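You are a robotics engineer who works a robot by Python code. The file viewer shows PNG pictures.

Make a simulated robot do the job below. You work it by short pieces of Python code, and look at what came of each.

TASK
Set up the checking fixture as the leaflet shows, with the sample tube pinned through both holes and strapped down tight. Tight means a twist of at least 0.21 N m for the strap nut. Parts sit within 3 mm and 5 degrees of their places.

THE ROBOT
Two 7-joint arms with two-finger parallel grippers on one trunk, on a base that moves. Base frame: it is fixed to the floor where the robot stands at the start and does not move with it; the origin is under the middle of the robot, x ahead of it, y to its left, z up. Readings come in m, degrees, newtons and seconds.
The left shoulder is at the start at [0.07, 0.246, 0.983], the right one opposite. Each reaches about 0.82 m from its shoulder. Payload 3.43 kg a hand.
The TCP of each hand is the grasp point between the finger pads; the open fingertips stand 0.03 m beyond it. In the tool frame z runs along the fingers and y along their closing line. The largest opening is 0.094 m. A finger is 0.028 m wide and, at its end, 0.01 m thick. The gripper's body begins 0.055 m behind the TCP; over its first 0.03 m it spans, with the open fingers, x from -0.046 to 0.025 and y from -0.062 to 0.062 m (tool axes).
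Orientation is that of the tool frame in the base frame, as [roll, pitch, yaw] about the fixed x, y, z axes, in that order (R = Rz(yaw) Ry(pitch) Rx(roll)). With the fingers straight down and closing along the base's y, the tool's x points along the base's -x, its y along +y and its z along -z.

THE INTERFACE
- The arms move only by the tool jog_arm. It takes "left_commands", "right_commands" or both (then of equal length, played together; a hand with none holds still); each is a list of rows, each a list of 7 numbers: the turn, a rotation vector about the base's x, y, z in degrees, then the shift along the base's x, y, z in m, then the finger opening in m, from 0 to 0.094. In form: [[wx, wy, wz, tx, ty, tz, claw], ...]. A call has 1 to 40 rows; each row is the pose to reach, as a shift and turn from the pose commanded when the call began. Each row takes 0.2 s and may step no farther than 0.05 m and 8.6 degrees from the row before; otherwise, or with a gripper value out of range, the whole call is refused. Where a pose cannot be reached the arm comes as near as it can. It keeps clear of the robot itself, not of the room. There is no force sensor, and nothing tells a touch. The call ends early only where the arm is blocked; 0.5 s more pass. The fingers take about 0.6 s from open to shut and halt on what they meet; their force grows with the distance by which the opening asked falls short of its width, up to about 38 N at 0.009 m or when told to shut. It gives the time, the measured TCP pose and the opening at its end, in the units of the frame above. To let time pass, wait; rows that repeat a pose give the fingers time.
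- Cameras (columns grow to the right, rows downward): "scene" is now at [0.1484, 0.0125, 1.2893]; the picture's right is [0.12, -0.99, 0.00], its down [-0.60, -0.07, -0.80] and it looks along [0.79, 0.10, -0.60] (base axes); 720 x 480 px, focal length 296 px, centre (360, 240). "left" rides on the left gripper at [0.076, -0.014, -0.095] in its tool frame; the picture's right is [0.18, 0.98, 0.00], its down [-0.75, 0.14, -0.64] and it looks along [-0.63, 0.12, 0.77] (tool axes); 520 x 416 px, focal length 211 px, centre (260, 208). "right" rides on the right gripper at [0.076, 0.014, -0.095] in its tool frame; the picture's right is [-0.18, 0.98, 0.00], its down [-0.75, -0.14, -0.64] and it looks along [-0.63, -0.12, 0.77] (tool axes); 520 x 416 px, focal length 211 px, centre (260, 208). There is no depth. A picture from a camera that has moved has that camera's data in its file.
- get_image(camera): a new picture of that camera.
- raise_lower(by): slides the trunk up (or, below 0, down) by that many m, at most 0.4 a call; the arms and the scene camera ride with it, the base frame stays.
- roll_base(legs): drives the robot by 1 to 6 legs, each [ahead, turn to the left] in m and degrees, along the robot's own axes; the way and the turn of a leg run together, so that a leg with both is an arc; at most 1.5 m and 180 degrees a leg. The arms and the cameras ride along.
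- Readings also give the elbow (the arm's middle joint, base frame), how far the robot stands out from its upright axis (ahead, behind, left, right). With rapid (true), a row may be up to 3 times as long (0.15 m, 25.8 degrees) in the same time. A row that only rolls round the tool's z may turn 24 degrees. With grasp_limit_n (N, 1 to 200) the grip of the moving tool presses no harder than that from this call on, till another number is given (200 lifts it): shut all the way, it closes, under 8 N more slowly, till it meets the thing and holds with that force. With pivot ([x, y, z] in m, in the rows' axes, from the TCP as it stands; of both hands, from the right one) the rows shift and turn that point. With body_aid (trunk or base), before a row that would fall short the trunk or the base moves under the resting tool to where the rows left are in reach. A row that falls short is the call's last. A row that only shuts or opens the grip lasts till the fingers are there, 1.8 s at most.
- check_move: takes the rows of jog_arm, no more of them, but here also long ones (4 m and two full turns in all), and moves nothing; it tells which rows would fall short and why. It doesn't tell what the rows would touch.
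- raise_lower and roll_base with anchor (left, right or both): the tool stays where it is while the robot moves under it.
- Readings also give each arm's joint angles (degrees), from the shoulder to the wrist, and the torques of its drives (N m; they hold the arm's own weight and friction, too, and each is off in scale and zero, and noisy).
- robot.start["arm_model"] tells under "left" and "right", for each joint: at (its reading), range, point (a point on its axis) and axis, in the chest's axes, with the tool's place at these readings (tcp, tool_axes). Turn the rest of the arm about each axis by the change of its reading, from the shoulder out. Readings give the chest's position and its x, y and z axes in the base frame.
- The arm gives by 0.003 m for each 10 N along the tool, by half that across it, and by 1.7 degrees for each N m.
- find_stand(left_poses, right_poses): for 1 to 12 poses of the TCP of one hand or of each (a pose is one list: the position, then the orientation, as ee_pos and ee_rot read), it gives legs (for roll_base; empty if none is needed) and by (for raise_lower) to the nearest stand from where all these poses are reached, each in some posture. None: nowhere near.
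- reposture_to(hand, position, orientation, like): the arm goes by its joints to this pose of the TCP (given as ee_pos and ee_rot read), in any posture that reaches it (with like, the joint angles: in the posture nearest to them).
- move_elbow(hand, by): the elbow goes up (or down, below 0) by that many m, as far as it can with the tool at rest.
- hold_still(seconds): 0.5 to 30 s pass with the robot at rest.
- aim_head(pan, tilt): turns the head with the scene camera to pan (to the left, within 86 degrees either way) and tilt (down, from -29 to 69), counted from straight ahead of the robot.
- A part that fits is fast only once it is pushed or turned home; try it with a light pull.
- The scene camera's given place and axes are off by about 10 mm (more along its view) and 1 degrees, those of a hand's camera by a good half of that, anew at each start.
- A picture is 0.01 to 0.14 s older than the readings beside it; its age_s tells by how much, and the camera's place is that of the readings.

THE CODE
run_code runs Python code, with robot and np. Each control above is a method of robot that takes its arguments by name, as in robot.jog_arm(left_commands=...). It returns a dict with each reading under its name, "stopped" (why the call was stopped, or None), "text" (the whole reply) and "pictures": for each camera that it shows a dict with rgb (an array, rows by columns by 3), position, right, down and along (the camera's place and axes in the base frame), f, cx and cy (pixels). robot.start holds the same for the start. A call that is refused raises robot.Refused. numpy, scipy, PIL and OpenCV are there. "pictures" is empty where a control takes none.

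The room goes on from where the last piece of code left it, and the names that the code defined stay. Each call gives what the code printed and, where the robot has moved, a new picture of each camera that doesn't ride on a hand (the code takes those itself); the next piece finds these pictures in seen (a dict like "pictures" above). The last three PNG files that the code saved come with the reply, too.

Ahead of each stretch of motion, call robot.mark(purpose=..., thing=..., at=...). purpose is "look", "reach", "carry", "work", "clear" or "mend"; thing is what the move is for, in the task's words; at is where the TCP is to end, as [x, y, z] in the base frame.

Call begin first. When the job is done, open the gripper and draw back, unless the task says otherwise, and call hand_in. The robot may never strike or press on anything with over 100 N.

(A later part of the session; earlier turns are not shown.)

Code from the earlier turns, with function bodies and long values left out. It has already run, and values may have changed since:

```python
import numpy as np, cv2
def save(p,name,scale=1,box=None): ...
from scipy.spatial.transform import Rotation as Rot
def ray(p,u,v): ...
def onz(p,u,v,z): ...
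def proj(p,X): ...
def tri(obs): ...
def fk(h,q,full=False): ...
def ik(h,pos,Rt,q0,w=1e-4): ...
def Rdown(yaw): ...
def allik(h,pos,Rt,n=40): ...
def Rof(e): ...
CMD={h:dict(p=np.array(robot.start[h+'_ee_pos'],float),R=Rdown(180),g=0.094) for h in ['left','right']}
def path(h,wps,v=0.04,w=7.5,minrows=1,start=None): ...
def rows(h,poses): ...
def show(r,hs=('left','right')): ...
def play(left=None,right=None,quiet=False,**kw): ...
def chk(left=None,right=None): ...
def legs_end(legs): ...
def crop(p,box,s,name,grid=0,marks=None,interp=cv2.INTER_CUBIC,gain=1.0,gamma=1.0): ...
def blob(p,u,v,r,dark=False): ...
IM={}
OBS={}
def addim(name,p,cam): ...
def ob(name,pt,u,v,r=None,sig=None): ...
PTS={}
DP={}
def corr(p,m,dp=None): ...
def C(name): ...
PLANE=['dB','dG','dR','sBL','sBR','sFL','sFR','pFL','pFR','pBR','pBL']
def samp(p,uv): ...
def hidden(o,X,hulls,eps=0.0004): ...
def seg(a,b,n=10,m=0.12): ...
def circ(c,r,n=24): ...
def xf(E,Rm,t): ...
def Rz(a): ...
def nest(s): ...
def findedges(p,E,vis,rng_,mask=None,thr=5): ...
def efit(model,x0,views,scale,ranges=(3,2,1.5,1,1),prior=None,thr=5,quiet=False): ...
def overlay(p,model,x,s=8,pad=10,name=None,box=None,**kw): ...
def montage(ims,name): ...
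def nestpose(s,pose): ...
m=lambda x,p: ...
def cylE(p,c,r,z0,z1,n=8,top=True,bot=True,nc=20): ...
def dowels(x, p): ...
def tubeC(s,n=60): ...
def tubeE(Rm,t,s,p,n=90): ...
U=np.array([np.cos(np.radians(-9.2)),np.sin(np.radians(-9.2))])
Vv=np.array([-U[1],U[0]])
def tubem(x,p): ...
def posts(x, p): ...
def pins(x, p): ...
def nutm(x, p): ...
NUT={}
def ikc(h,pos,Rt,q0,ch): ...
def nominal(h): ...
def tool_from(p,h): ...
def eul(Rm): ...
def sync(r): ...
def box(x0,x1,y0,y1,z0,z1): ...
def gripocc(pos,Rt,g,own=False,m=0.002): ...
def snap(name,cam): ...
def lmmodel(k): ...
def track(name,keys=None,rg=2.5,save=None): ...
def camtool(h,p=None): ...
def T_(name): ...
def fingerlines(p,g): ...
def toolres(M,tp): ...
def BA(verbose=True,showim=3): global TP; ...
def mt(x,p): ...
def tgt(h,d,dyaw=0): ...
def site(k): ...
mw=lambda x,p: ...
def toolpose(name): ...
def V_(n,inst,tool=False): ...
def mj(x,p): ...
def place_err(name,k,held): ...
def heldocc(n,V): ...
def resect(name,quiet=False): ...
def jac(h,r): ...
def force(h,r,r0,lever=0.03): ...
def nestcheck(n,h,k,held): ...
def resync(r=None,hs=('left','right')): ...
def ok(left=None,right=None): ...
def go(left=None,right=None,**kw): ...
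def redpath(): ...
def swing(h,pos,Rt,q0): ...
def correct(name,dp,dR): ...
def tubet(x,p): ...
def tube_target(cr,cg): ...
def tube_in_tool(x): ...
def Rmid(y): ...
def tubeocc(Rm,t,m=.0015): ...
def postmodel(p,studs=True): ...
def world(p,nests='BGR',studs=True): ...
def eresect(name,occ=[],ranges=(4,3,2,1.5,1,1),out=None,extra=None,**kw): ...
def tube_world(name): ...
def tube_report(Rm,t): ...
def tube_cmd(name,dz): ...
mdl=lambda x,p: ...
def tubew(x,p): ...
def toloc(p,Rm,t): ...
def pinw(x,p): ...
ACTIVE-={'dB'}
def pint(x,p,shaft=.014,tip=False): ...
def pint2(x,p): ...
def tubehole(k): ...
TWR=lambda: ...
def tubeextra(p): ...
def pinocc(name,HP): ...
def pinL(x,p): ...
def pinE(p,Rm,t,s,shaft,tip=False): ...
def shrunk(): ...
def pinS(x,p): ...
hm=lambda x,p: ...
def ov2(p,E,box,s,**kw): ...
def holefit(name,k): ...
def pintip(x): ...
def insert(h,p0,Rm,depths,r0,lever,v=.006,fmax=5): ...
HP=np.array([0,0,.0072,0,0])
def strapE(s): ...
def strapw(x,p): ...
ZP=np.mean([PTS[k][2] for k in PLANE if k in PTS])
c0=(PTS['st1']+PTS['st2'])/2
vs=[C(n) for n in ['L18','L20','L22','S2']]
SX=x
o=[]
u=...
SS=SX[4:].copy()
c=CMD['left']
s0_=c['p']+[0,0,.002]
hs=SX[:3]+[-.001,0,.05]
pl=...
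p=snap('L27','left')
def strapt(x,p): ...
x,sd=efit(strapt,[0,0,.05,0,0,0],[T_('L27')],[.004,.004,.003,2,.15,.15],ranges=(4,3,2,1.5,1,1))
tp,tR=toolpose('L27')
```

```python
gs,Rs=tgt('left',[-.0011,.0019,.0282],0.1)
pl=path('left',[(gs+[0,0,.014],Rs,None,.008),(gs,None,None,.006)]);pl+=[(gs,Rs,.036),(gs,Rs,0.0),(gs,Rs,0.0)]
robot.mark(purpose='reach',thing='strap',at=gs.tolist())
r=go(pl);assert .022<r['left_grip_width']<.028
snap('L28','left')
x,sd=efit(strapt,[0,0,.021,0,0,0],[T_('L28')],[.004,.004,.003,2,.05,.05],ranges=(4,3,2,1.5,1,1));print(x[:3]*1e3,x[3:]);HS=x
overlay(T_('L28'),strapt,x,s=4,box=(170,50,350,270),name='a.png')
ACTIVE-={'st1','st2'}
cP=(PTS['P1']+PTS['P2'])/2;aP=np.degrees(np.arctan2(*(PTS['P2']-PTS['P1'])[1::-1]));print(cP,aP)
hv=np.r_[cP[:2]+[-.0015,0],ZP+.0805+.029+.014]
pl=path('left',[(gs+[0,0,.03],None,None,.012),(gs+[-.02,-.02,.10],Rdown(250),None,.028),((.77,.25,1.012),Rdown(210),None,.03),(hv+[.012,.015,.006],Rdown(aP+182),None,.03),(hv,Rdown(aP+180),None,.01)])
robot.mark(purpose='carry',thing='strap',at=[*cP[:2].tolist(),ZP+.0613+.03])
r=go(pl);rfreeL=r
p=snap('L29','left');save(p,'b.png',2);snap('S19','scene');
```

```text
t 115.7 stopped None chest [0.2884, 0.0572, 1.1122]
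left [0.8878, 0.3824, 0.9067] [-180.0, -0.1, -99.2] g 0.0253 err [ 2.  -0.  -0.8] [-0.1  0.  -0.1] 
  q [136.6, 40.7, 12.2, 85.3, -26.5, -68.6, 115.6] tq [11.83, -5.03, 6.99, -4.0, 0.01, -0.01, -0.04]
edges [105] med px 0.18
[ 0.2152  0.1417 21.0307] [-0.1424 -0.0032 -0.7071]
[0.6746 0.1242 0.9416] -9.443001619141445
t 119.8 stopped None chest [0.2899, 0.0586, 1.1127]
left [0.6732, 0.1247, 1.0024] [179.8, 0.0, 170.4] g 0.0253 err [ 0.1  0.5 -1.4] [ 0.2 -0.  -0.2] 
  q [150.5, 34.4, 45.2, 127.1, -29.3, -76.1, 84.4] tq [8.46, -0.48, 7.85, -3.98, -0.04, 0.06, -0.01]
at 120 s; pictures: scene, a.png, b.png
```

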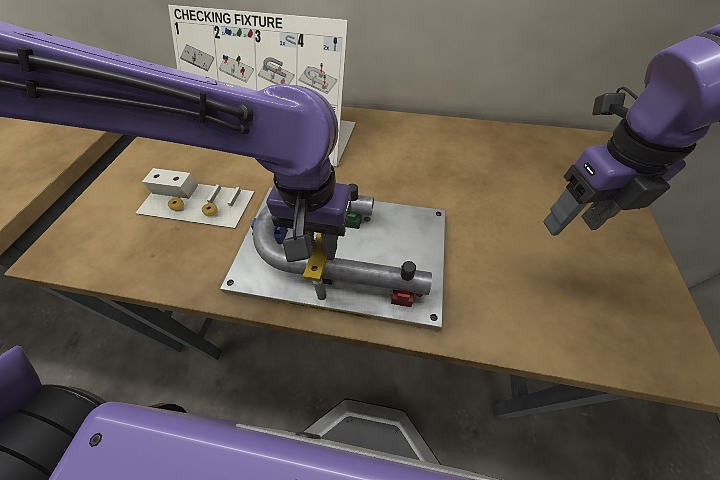

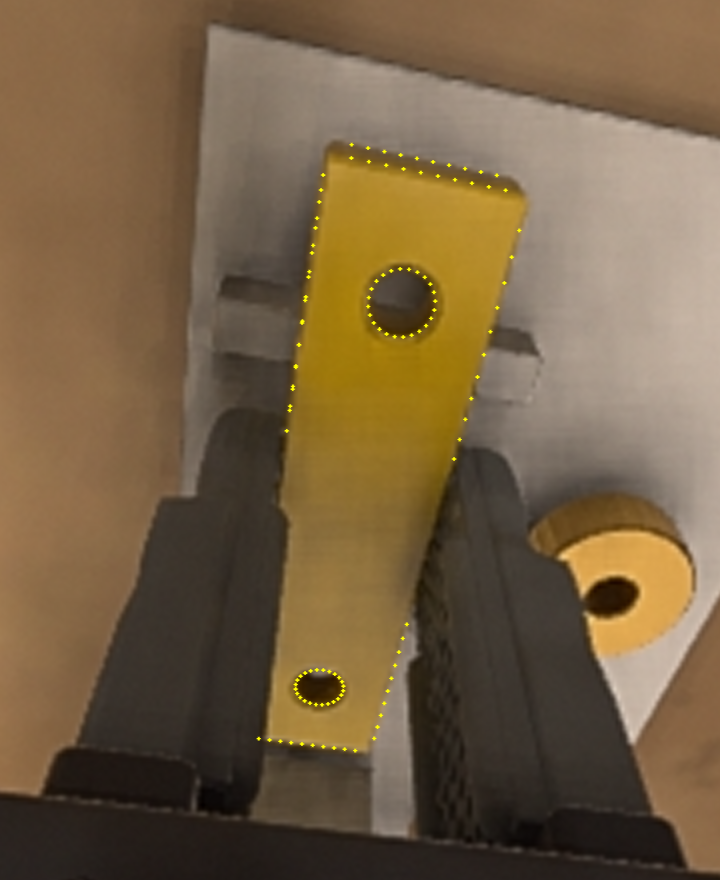

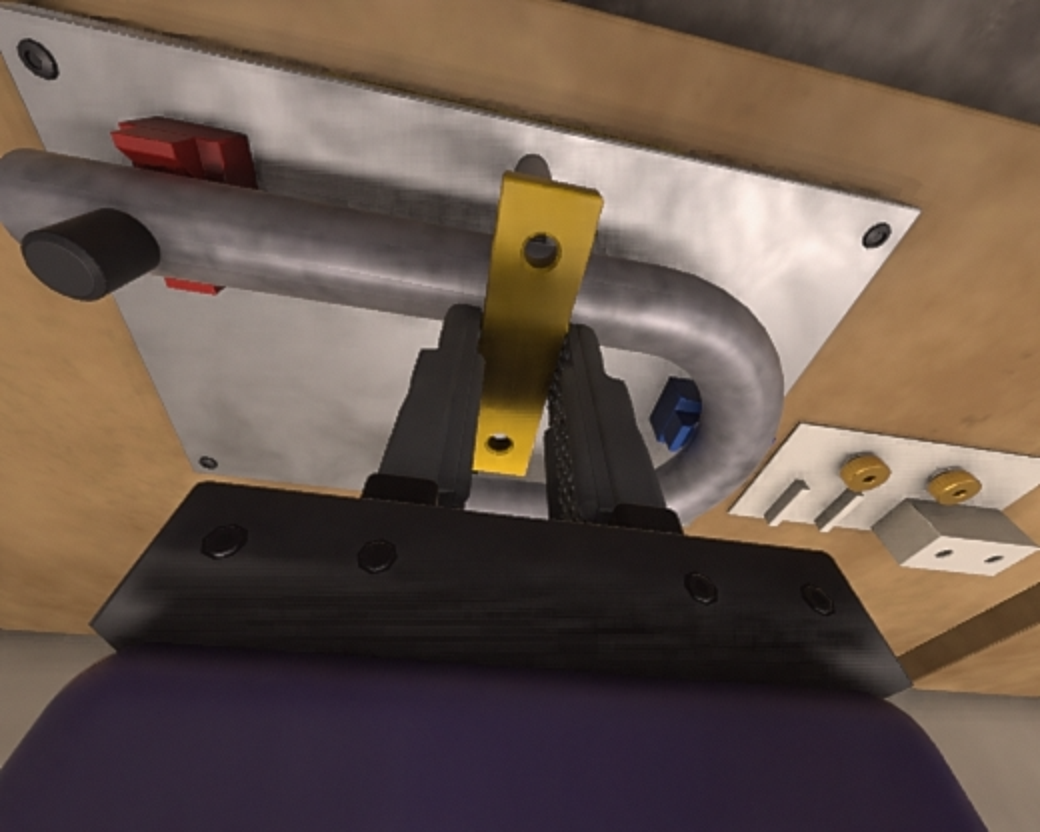

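```python
def knobocc(): return [np.vstack([circ(np.r_[tubehole(k)[:2],ZP+z],.0125,12)[:,:3] for z in (.0613,.091)]) for k in 'RG']
def tocc(name,V):
    tp,tR=toolpose(name);return [v@tR.T+tp for v in V]
eresect('L26',shrunk()+pinocc('L26',HP),extra=tubeextra)
vs=[]
for n in ['L14','L25','L26','S2','S14','R6']:
    p=C(n)
    if n in('L25','L26'): p['occ']=p['occ']+tubeocc(*TWR())
    vs.append(p)
def posts2(x,p):
    E=[];V=[]
    for c in (x[0:2],x[2:4]):
        e,v=cylE(p,c,x[4],ZP,ZP+.0605,n=20,top=False,bot=False);E.append(e);V.append(v)
        e,v=cylE(p,c,x[5],ZP+.0613,ZP+.078,n=10,top=False,bot=False);E.append(e);V.append(v)
    return np.vstack(E),V
x,sd=efit(posts2,np.r_[PTS['P1'][:2],PTS['P2'][:2],.0079,.0039],vs,[.001]*6,ranges=(1.5,1,1));print(x,sd*1e3,(x[:2]-PTS['P1'][:2])*1e3,(x[2:4]-PTS['P2'][:2])*1e3,np.degrees(np.arctan2(*(x[2:4]-x[:2])[::-1])))
ST={'P1':np.r_[x[:2],ZP+.0805],'P2':np.r_[x[2:4],ZP+.0805]}
x,sd=efit(strapt,HS,[T_('L29')],[.004,.004,.003,2,.05,.05],ranges=(3,2,1.5,1,1));print(x[:3]*1e3,x[3:]);HS=x
SB=[box(-.054,.054,-.0145,.0145,.019,.031)]
def strap_report(n,x):
    tp,tR=toolpose(n);Rm=Rot.from_rotvec(np.radians([x[4],x[5],x[3]])).as_matrix();print(tp,eul(tR))
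    out=[]
    for k,s in (('P1',1),('P2',-1)):
        hb=tp+tR@(x[:3]+Rm@[s*.036,0,.004]);d=ST[k]-hb;out.append(d);print(k,'to go u,v,z',np.round(np.array([d[:2]@U,d[:2]@Vv,d[2]])*1e3,2))
    return out
eresect('L29',shrunk()+knobocc()+tocc('L29',SB),extra=tubeextra,out='a.png');d1,d2=strap_report('L29',HS)
n='L29';IM[n]['occ']+=tubeocc(*TWR());track(n,['sFR','sFL','sBR','n1','n2']);IM[n]['occ']=IM[n]['occ'][:-15];dp_=DP[n].copy();resect(n);strap_report(n,HS);DP[n]=dp_
```

```text
edges [510] med px 0.20
L26 [-0.3  0.4  1.3] [ 0.24 -0.08  0.07] sd [0.16 0.13 0.1 ]
edges [120, 112, 101, 120, 119, 40] med px 0.10
[0.639  0.1301 0.71   0.1182 0.0078 0.0039] [0.036  0.0647 0.0604 0.0525 0.017  0.02  ] [-0.0828 -0.0741] [-0.1506 -0.0891] -9.463642577734618
edges [112] med px 0.21
[ 0.0911  0.1728 21.3927] [-0.0096 -0.005  -0.7028]
edges [443] med px 0.21
L29 [1.3 1.2 1.8] [-0.01 -0.31 -0.04] sd [0.26 0.16 0.1 ]
[0.6746 0.1245 1.0025] [-179.8914    0.0839  170.2705]
P1 to go u,v,z [ -0.08  -0.6  -15.77]
P2 to go u,v,z [ -0.03  -0.28 -16.76]
L29 n1[-0.3, 0.1] n2[-0.6, -0.3] sFL[-0.5, 0.4] sFR[0.0, 0.1]
L29 4 pts rms 0.21 [0.7 1.1 1.5] [ 0.   -0.19 -0.02]
[0.6744 0.1241 1.0026] [-179.9936    0.0464  170.3328]
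P1 to go u,v,z [  0.12  -0.25 -15.91]
P2 to go u,v,z [  0.17  -0.   -16.85]
at 120 s; pictures: a.png
```

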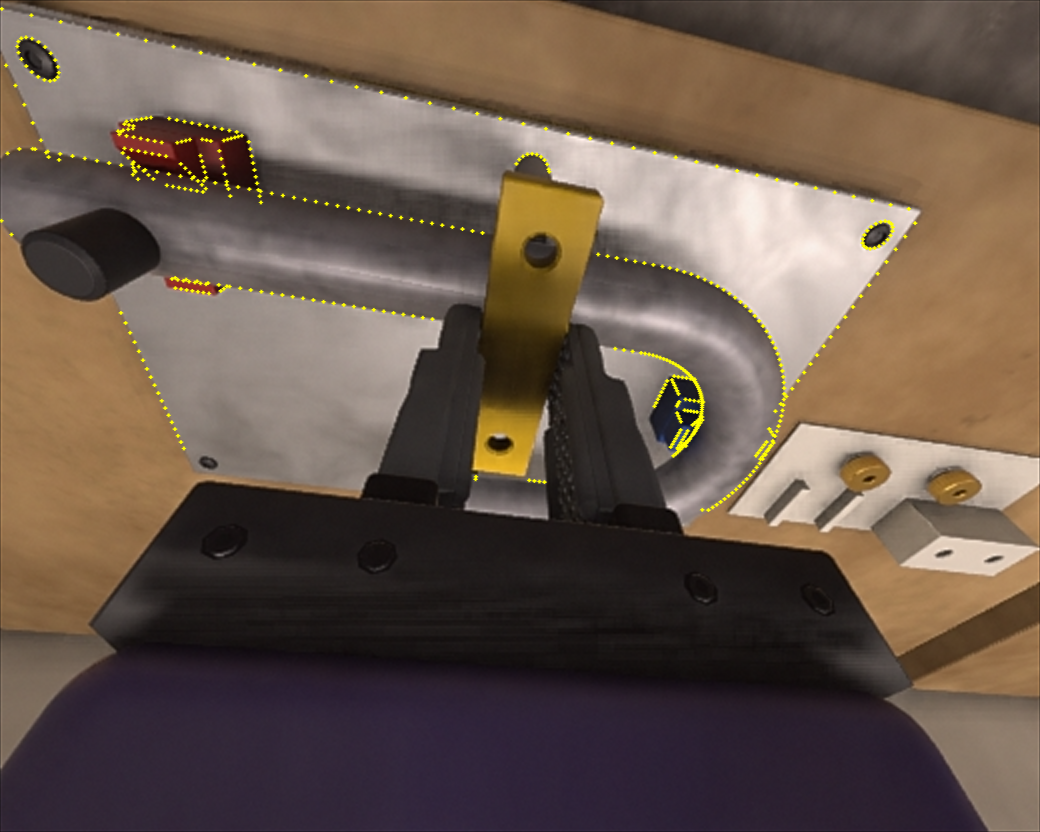

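```python
c=CMD['left'];p0=c['p']+np.r_[-.0003*Vv,0];Rn=Rz(.2)@c['R']
robot.mark(purpose='carry',thing='strap',at=(p0-[0,0,.0308]).tolist())
r,dz,F=insert('left',p0,Rn,[(.018,.004),(.0308,.004)],rfreeL,.03,fmax=4)
p=snap('L30','left')
x,sd=efit(strapt,HS,[T_('L30')],[.004,.004,.003,2,1,1],ranges=(3,2,1.5,1,1));print(x[:3]*1e3,x[3:])
eresect('L30',shrunk()+knobocc()+tocc('L30',SB),extra=tubeextra);strap_report('L30',x)
crop(p,(170,50,350,270),5,'a.png',gamma=.8);
```

```text
depth 18.0 err [ 3.1  0.4 -0.2] force on hand [-0.4 -0.4 -1.2] moment [ 0. -0. -0.]
depth 30.8 err [ 1.1 -0.2  0.2] force on hand [-0.6  2.5  1.2] moment [ 0.   -0.    0.04]
edges [98] med px 0.18
[ 0.266  -0.0394 20.6909] [ 0.3491 -0.2927 -0.3374]
edges [376] med px 0.20
L30 [0.2 0.9 1.6] [ 0.04 -0.01  0.01] sd [0.19 0.17 0.08]
[0.6749 0.1235 0.9726] [179.8521  -0.1408 170.5634]
P1 to go u,v,z [-0.26  0.37 13.09]
P2 to go u,v,z [-0.21  0.77 12.85]
at 122 s; pictures: scene, a.png
```

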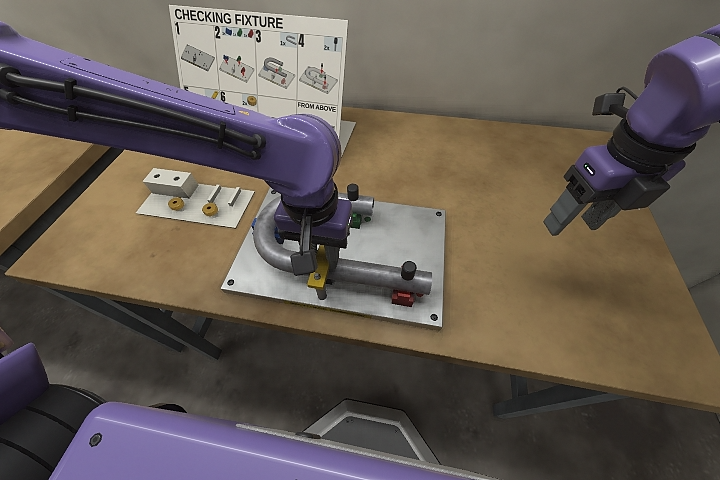

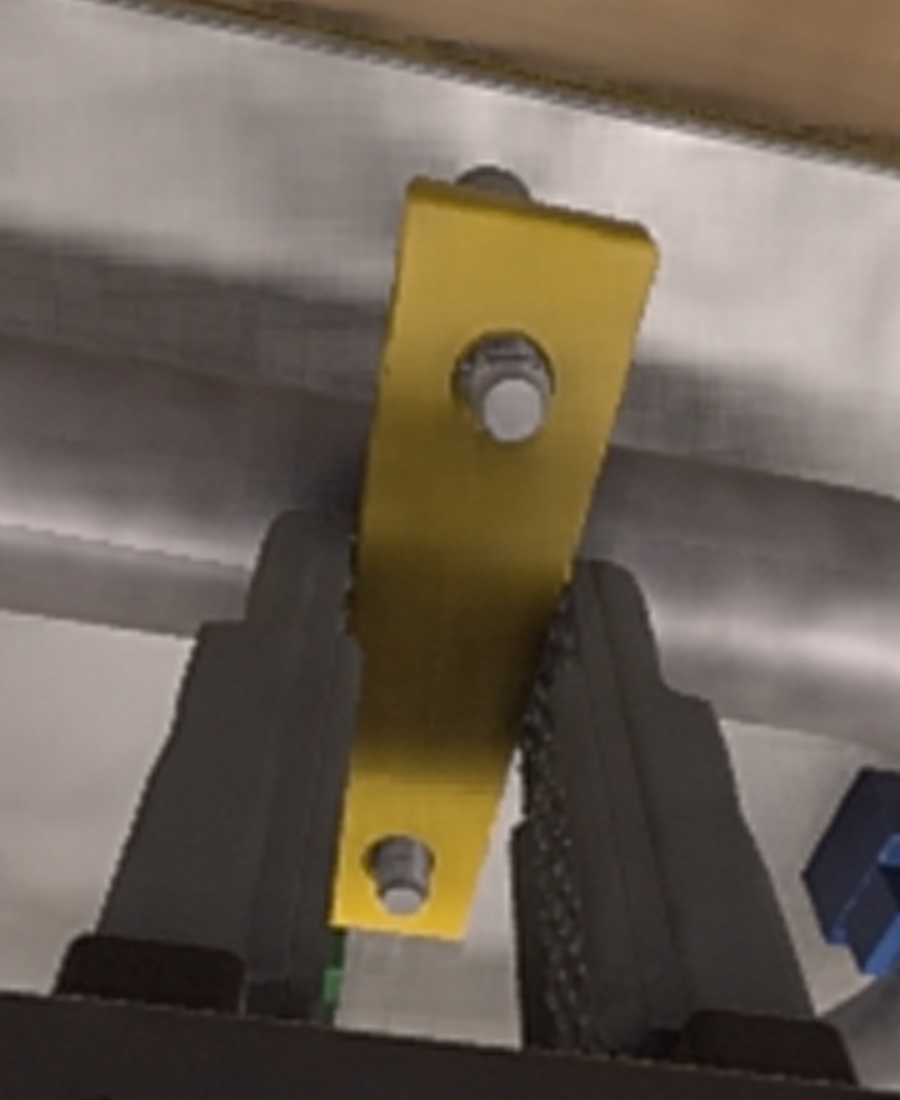

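```python
c=CMD['left'];s0_=c['p']+np.r_[.0003*Vv,-.0005]
pl=[(s0_,c['R'],0.0)]+[(s0_,c['R'],.044)]*3
pl+=path('left',[(s0_+[0,0,.035],None,None,.02)],start=pl[-1])
robot.mark(purpose='clear',thing='strap',at=pl[-1][0].tolist());r=go(pl,quiet=True)
snap('L31','left')
nut=NUT['n2'];hn=np.r_[nut[:2]+[-.0015,0],nut[4]+.048]
pl=path('left',[((.76,.25,1.01),Rdown(205),None),(hn+[-.008,-.015,.03],Rdown(240),None),(hn,None,None,.016)])
robot.mark(purpose='reach',thing='strap nut',at=[*nut[:2].tolist(),nut[4]+.02]);r=go(pl)
p=snap('L32','left');snap('S20','scene')
ACTIVE={'sFL','sFR','sBL','sBR','n1','n2'};track('S20');resect('S20');track('L32');resect('L32')
SB2=[box(.60,.75,.09,.16,ZP+.06,ZP+.085)]
eresect('L31',shrunk()+knobocc()+SB2,extra=tubeextra)
x,sd=efit(lambda x,p:strapw(np.r_[x,SS],p),np.r_[(ST['P1']+ST['P2'])[:2]/2,ZP+.0695,-9.4],[C('L31'),C('S20')],[.001,.001,.002,1],ranges=(3,2,1.5,1,1));SW=x;print('strap',x,(x[:2]-(ST['P1']+ST['P2'])[:2]/2)*1e3,'top above plate',(x[2]-ZP)*1e3)
montage([overlay(C('L31'),strapw,np.r_[x,SS],s=5),crop(IM['L32'],(190,90,330,230),6,None,10)],'a.png')
```

```text
t 127.0 stopped None chest [0.2893, 0.0584, 1.1122]
left [0.8413, 0.3979, 0.9282] [179.8, -0.2, -120.2] g 0.0444 err [ 1.7  0.  -0.8] [-0.1  0.3 -0.2] 
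  q [148.9, 52.0, 10.7, 97.2, -36.7, -75.2, 103.4] tq [9.96, -7.25, 8.92, -3.54, -0.04, 0.07, -0.04]
S20 n1[-0.1, -0.0] n2[0.1, -0.1] sBL[-0.0, 0.0] sBR[0.0, 0.0] sFL[-0.0, -0.1] sFR[0.2, 0.1]
S20 6 pts rms 0.06 [-0.2  0.1  0.2] [ 0.    0.01 -0.01]
L32 n1[-0.5, -0.7] n2[-0.7, -0.7]
L32 2 pts rms 0.05 [ 0.5  0.4 -0.3] [-0.05  0.01  0.03]
edges [382] med px 0.21
L31 [1.6 1.2 0.4] [-0.   -0.51 -0.02] sd [0.28 0.16 0.1 ]
edges [150, 152] med px 0.30
strap [ 0.6752  0.1244  0.951  -9.9566] [0.7083 0.2721] top above plate 70.65369760907414
at 127 s; pictures: scene, a.png
```

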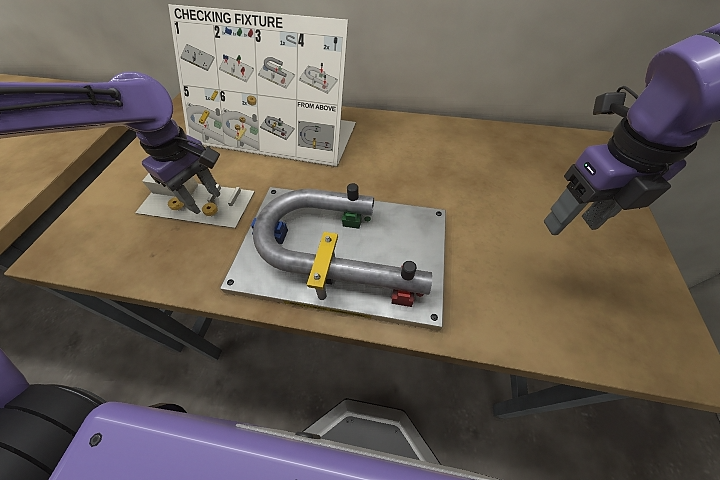

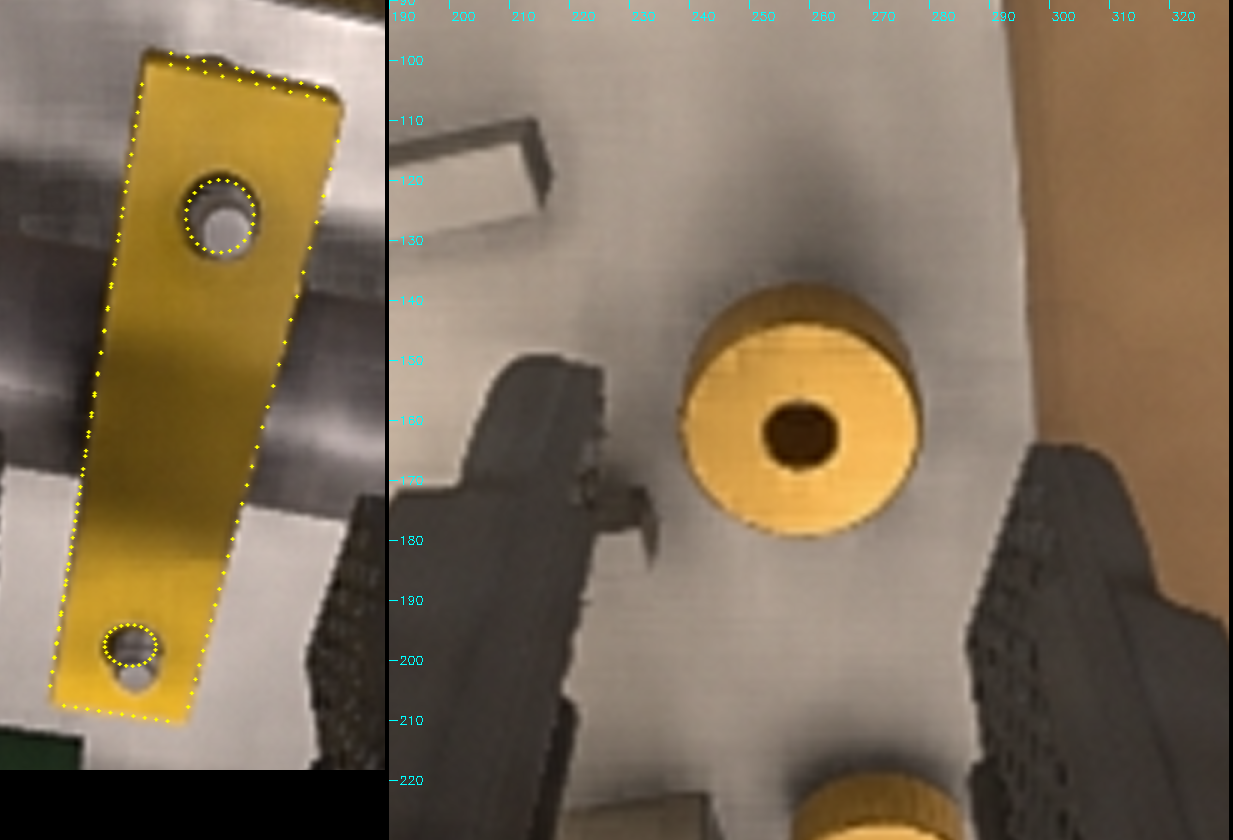

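```python
tp,tR=toolpose('L32');print(tp,eul(tR));z0=tR.T@(np.r_[nut[:2],nut[4]]-tp);print(z0*1e3)
def nutE(p,c,s):
    # tool frame, c: centre of the top face; s: r_top,r,h,rh
    q={'position':p['position']*[1,-1,-1]};cc=np.array(c)*[1,-1,-1]
    e,v=cylE(q,cc,s[1],cc[2]-s[2],cc[2]-.001,n=5,nc=48,top=False)
    E=np.vstack([e,circ(cc,s[0],48),circ(cc,s[3],24)]);F=np.diag([1.,-1,-1])
    return xf(E,F,np.zeros(3)),[v@F]
x,sd=efit(lambda x,p:nutE(p,x[:3],x[3:]),[*z0,.014,.0149,.011,.0046],[T_('L32')],[.003,.003,.00001,.001,.001,.002,.001],ranges=(2,1.5,1,1));print(x*1e3);NSH=x[3:];HN=x[:3]
overlay(T_('L32'),lambda x,p:nutE(p,x[:3],x[3:]),x,s=10,name='a.png')
p=T_('L32');zr=z0[2]+.0035
for u in [(213,113),(214.5,124),(230.5,174),(232,184)]: print(onz(p,*u,zr)*1e3)
```

```text
[0.8417 0.3978 0.9277] [ 179.8432   -0.2765 -120.2451]
[ 0.0211  0.3687 46.6627]
edges [105] med px 0.10
[ 0.3112  0.1847 46.6627 14.1152 15.1145 10.0778  4.6531]
[ 27.9769 -34.9759  50.1627]
[ 21.129  -33.6809  50.1627]
[-15.3691 -19.4353  50.1627]
[-24.5289 -17.3212  50.1627]
at 127 s; pictures: a.png
```

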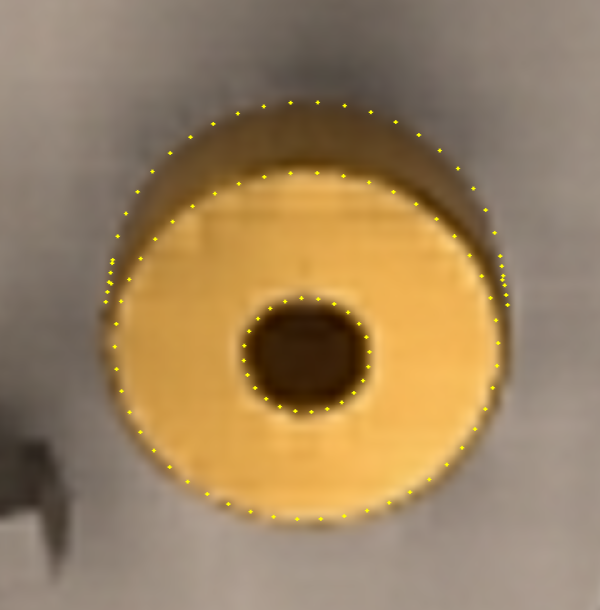

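```python
nw=tp+tR@HN;gn,Rn=correct('L32',nw+[0,0,.021],Rdown(252))
pl=path('left',[(gn+[0,0,.013],Rn,.04,.007),(gn,None,None,.006)]);pl+=[(gn,Rn,.04),(gn,Rn,0.0),(gn,Rn,0.0)]
robot.mark(purpose='reach',thing='strap nut',at=gn.tolist())
r=go(pl);assert .026<r['left_grip_width']<.032
snap('L33','left')
nutt=lambda x,p:nutE(p,x,NSH)
x,sd=efit(nutt,[0,0,.021],[T_('L33')],[.002,.002,.002],ranges=(3,2,1.5,1,1));print(x*1e3,sd*1e3);HN=x
hv=ST['P2']+[-.0012,0,.032+.012]
pl=path('left',[(gn+[0,0,.03],None,None,.012),(gn+[-.015,-.03,.095],None,None,.028),(hv+[.02,.04,.008],Rdown(248),None,.035),(hv,None,None,.016)])
robot.mark(purpose='carry',thing='strap nut',at=(ST['P2']+[0,0,.031]).tolist())
r=go(pl);rfreeL=r;print([l for l in r['text'].split('\n') if 'allow' in l])
p=snap('L34','left');save(p,'b.png',2);snap('S21','scene');
```

```text
t 128.8 stopped None chest [0.2892, 0.0568, 1.1127]
left [0.8423, 0.3974, 0.9029] [180.0, -0.1, -107.5] g 0.0285 err [ 3.2 -0.2 -0.5] [-0.3  0.3  0.3] 
  q [146.2, 49.8, 8.4, 97.5, -37.5, -68.5, 113.4] tq [10.21, -7.07, 8.57, -3.51, 0.0, 0.02, 0.05]
edges [87] med px 0.10
[-0.0935 -0.0789 20.7717] [0.1829 0.0536 0.2995]
t 132.4 stopped None chest [0.2892, 0.0567, 1.113]
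left [0.7113, 0.1176, 1.0045] [-179.7, 0.1, -111.8] g 0.0285 err [ 2.5 -0.6 -0.3] [-0.  -0.3  0.2] 
  q [157.6, 19.9, 33.2, 119.7, -17.0, -65.7, 143.0] tq [8.64, 0.8, 5.21, -4.7, -0.03, 0.05, 0.04]
["left joints allow a turn about the tool's z of: [360.0, -60.0]"]
at 132 s; pictures: scene, b.png
```

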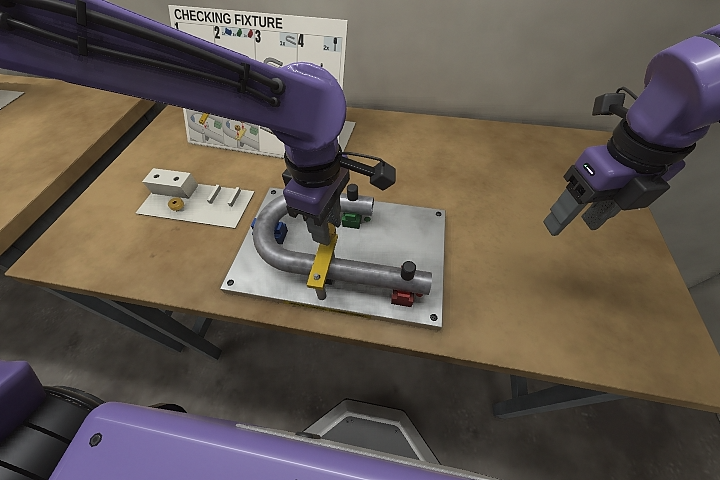

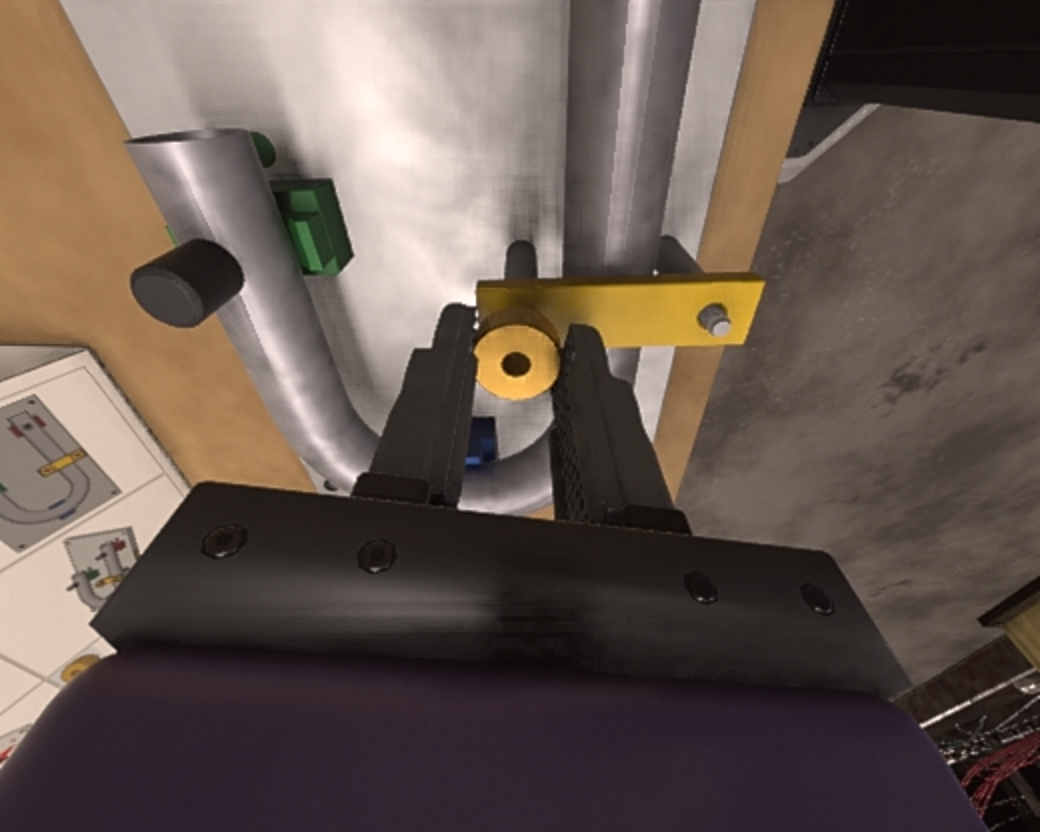

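```python
SW=np.r_[SW[:2]-[.0003,.0001],ZP+.070,SW[3]]
def fixextra(p):
    e,v=strapw(np.r_[SW,SS],p);e=e[:-48]
    return np.vstack([tubeextra(p)[0],e]),v
def nutocc(c): return [np.vstack([circ(np.r_[c[:2],c[2]+z],.0165,12)[:,:3] for z in (-.001,.012)])]
def nutloc(n,k,out=None,occ=[],ranges=(4,3,2,1.5,1,1)):
    x,sd=efit(nutt,HN,[T_(n)],[.002,.002,.002],ranges=(3,2,1.5,1,1),quiet=True)
    eresect(n,shrunk()+knobocc()+tocc(n,nutocc(x))+occ,extra=fixextra,out=out,ranges=ranges);tp,tR=toolpose(n);w=tp+tR@x;d=w-ST[k]
    print('nut in hand',(x*1e3).round(2),'tool',tp,eul(tR).round(2),'| nut top - stud top: u,v,z',np.round(np.array([d[:2]@U,d[:2]@Vv,d[2]])*1e3,2));return x,w
HN,w=nutloc('L34','P2','a.png')
def turn(p0,R0,ang,dz,g=None,step=20):
    n=int(np.ceil(abs(ang)/step));g=CMD['left']['g'] if g is None else g
    return [(p0+[0,0,dz*i/n],Rz(ang*i/n)@R0,g) for i in range(1,n+1)]
c=CMD['left'];pl=path('left',[(c['p']-[0,0,.014],None,None,.004)])
for a in (-300,-330,-360): print(a,ok(pl+turn(pl[-1][0],c['R'],a,-.001)))
```

```text
edges [478] med px 0.19
L34 [-2.8  0.2  0.3] [0.1  0.26 0.41] sd [0.21 0.14 0.09]
nut in hand [-0.26 -0.03 21.05] tool [0.7123 0.1169 1.0034] [ 179.76   -0.19 -112.02] | nut top - stud top: u,v,z [ 2.39 -0.79 21.52]
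19 rows: left hand would fall short: row 14, 15, 16, 17, 18, 19 (row 14: joint 1, 7 at its end (1 is at the shoulder); short by 0.001 m and 90.0 degrees; another posture of the arm reaches the last pose; with body_aid the robot looks for a place from which the rows are in reach)
-300 False
21 rows: left hand would fall short: row 14, 15, 16, 17, 18, 19 (row 14: joint 1, 7 at its end (1 is at the shoulder); short by 0.003 m and 94.0 degrees; another posture of the arm reaches the last pose; with body_aid the robot looks for a place from which the rows are in reach)
-330 False
22 rows: left hand would fall short: row 14, 15, 16, 17, 18, 19 (row 14: joint 1, 7 at its end (1 is at the shoulder); short by 0.001 m and 90.0 degrees; another posture of the arm reaches the last pose; with body_aid the robot looks for a place from which the rows are in reach)
-360 False
at 132 s; pictures: scene, a.png
```

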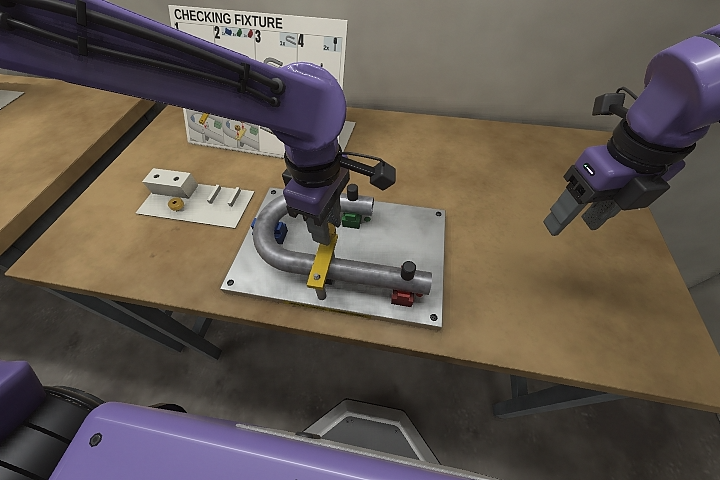

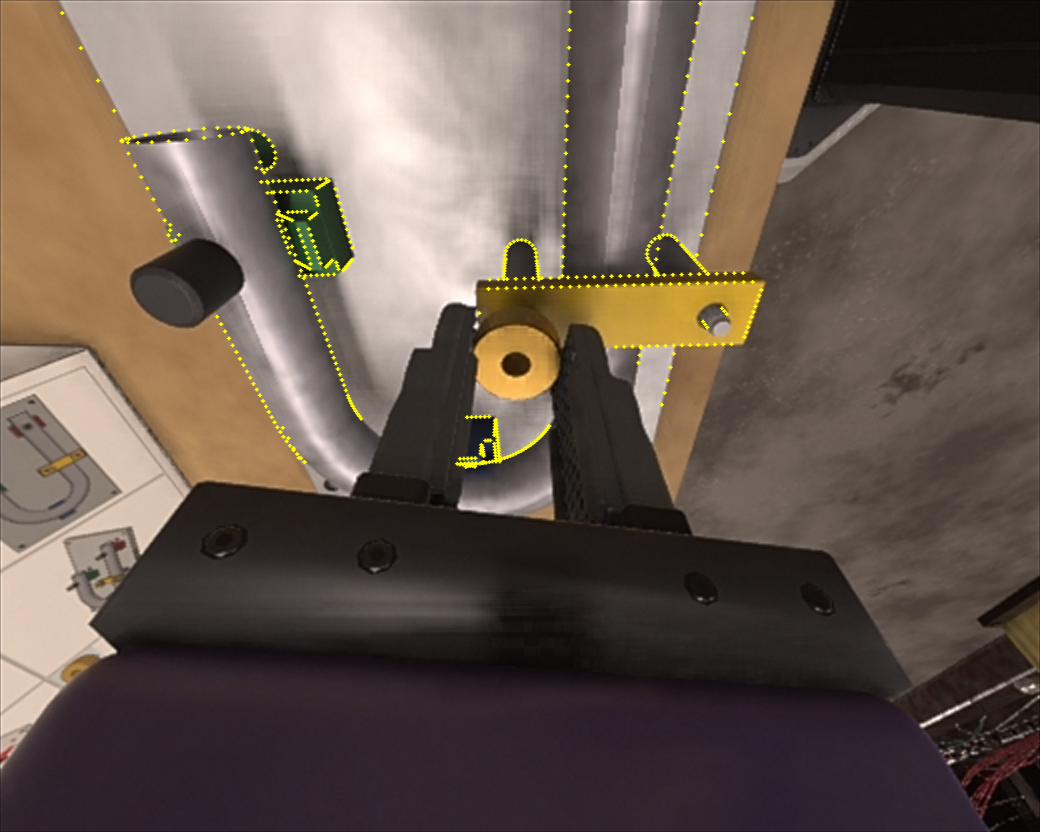

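```python
def rows(h,poses):
    c=CMD[h];out=[];prev=np.zeros(3)
    for p,Rr,g in poses:
        v=Rot.from_matrix(Rr@c['R'].T).as_rotvec();a=np.linalg.norm(v)
        ax=v/a if a>1e-9 else prev/(np.linalg.norm(prev)+1e-12)
        v=min([ax*(a+2*np.pi*k) for k in (0,-1,1)],key=lambda u:np.linalg.norm(u-prev));prev=v
        out.append([*np.degrees(v).tolist(),*(p-c['p']).tolist(),float(np.clip(g,0,0.094))])
    return out
for a in (-300,-330,-350): print(a,ok(pl+turn(pl[-1][0],c['R'],a,-.001)))
n='L34';p=C(n);p['occ']=p['occ']+tubeocc(*TWR())+tocc(n,nutocc(HN))
def local(x,p):
    E=[];V=[]
    for k in ('P1','P2'):
        c=ST[k][:2]+x[:2];z=ZP+x[2]
        e,v=cylE(p,c,.0078,z,z+.0605,n=30,nc=32,top=False);E.append(e);V.append(v)
        e,v=cylE(p,c,.0039,z+.070,z+.078,n=8,top=False,bot=False);E.append(e);V.append(v)
        E.append(circ(np.r_[c,z+.0805],.0028,20))
    e,v=strapw(np.r_[SW+[*x[:3],0],SS],p)
    return np.vstack(E),V+v
x,sd=efit(local,np.zeros(3),[p],[.002,.002,.0003],ranges=(2,1.5,1,1));print(x*1e3,sd*1e3)
overlay(p,local,x,s=9,box=(230,110,390,205),name='a.png',gamma=.8)
print(tool_from(IM[n],'left')[0],eul(tool_from(IM[n],'left')[1]))
```

```text
-300 True
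-330 True
-350 True
edges [115] med px 0.19
[0.0914 0.3379 0.087 ] [0.0543 0.0848 0.198 ]
[0.71   0.1172 1.0036] [-179.8042   -0.0095 -111.8722]
at 132 s; pictures: scene, a.png
```

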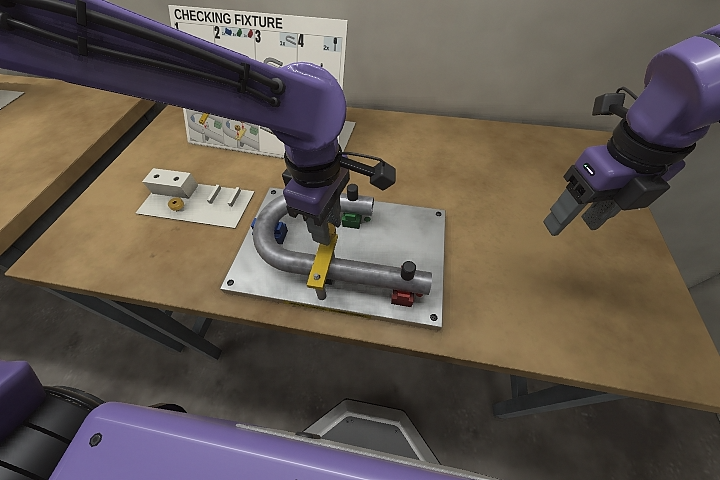

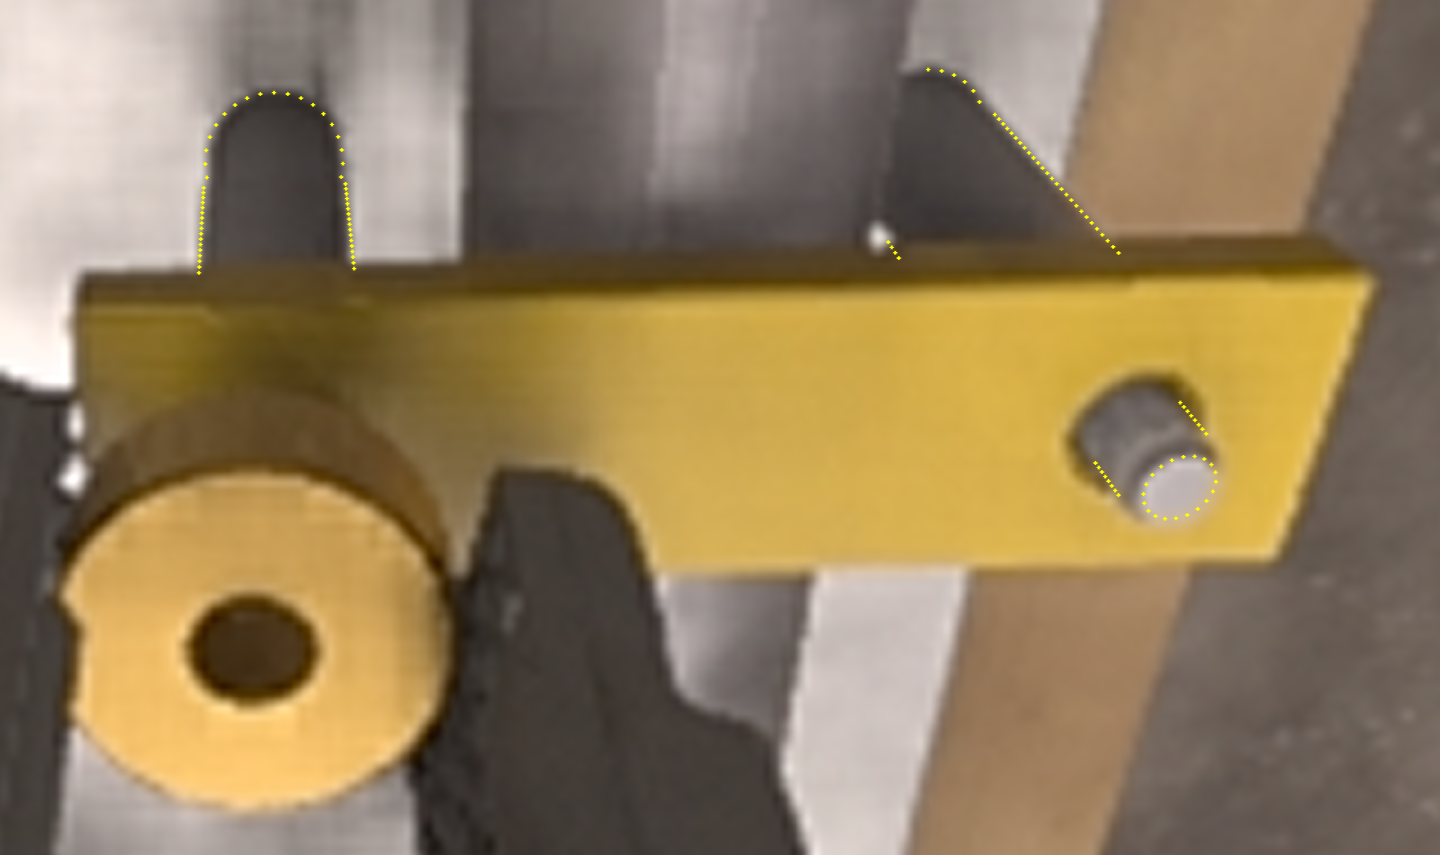

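```python
c=CMD['left'];p0=c['p']+np.r_[-.00233*U+.00105*Vv,0]
robot.mark(purpose='carry',thing='strap nut',at=(p0-[0,0,.013]).tolist())
r=go(path('left',[(p0-[0,0,.005],None,None,.003),(p0-[0,0,.014],None,None,.003)]));force('left',r,rfreeL,.03)
snap('L35','left');x,w=nutloc('L35','P2')
crop(IM['L35'],(200,110,390,215),8,'a.png',gamma=.8);
```

```text
t 133.7 stopped None chest [0.2879, 0.0572, 1.1134]
left [0.7098, 0.1186, 0.9983] [-179.3, 0.1, -111.9] g 0.0285 err [ 3.1 -1.   7.5] [-0.2 -0.7  0.1] 
  q [157.4, 19.6, 32.6, 120.6, -18.2, -63.7, 142.7] tq [4.25, -1.38, 2.16, -0.29, 0.32, 0.04, -0.04]
force on hand [ 1.7  0.3 15.7] moment [ 0.03 -0.02  0.02]
edges [475] med px 0.20
L35 [-1.1  0.4 -0. ] [0.09 0.36 0.4 ] sd [0.22 0.14 0.1 ]
nut in hand [-0.25 -0.07 21.29] tool [0.7103 0.1178 0.9971] [-179.81   -0.06 -111.97] | nut top - stud top: u,v,z [ 0.49 -0.25 15.  ]
at 134 s; pictures: scene, a.png
```

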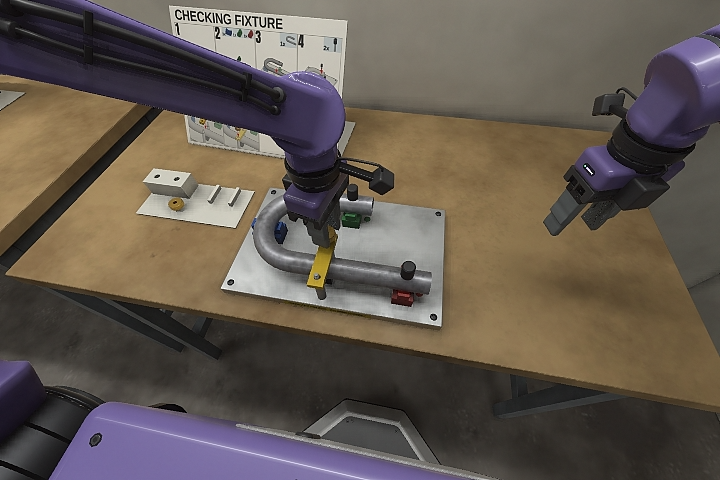

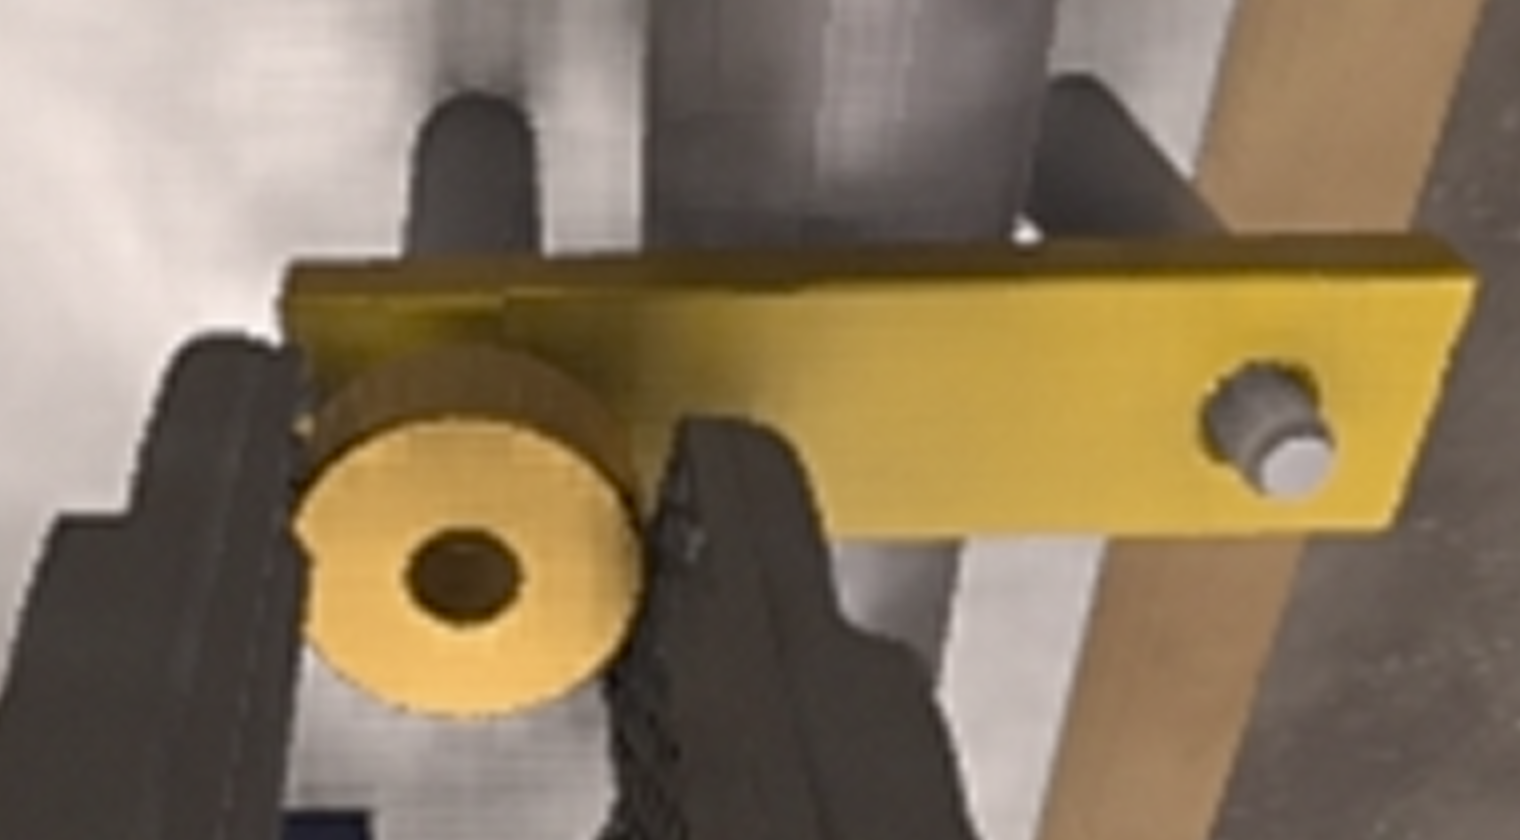

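```python
c=CMD['left'];pA=c['p']+np.r_[-.0003*U+.00015*Vv,.0058];RA=c['R'].copy()
def turn(p0,R0,ang,dz,g=None,step=20,cen=(0,0,0)):
    n=int(np.ceil(abs(ang)/step));g=CMD['left']['g'] if g is None else g;cen=np.array(cen)
    return [(p0+[0,0,dz*i/n]+(R0-Rz(ang*i/n)@R0)@cen,Rz(ang*i/n)@R0,g) for i in range(1,n+1)]
robot.mark(purpose='work',thing='strap nut',at=(pA-[0,0,.001]).tolist())
pl=path('left',[(pA,None,None,.003)]);pl+=turn(pA,RA,-160,-.0006,step=8.4,cen=(-.00025,0,0))
r=go(pl,grasp_limit_n=20);force('left',r,rfreeL,.03)
snap('L36','left');x,w=nutloc('L36','P2','a.png')
```

```text
t 138.5 stopped None chest [0.2892, 0.0567, 1.1135]
left [0.71, 0.1204, 0.9962] [179.8, 0.0, 88.0] g 0.0289 err [3.5 0.1 0.2] [-0.  -0.2  0. ] 
  q [127.2, 43.2, 64.4, 120.7, -38.4, -93.9, 14.0] tq [9.21, -0.26, 8.48, -2.02, 0.23, -0.66, -0.03]
force on hand [ 4.  -3.6 -6.6] moment [-0.1   0.23  0.14]
edges [429] med px 0.22
L36 [ 0.7 -2.7  0.7] [0.02 0.14 0.13] sd [0.18 0.12 0.1 ]
nut in hand [-0.44 -0.06 19.98] tool [0.7097 0.1199 0.9948] [179.63  -0.16  87.81] | nut top - stud top: u,v,z [-0.48  1.2  13.96]
at 138 s; pictures: scene, a.png
```

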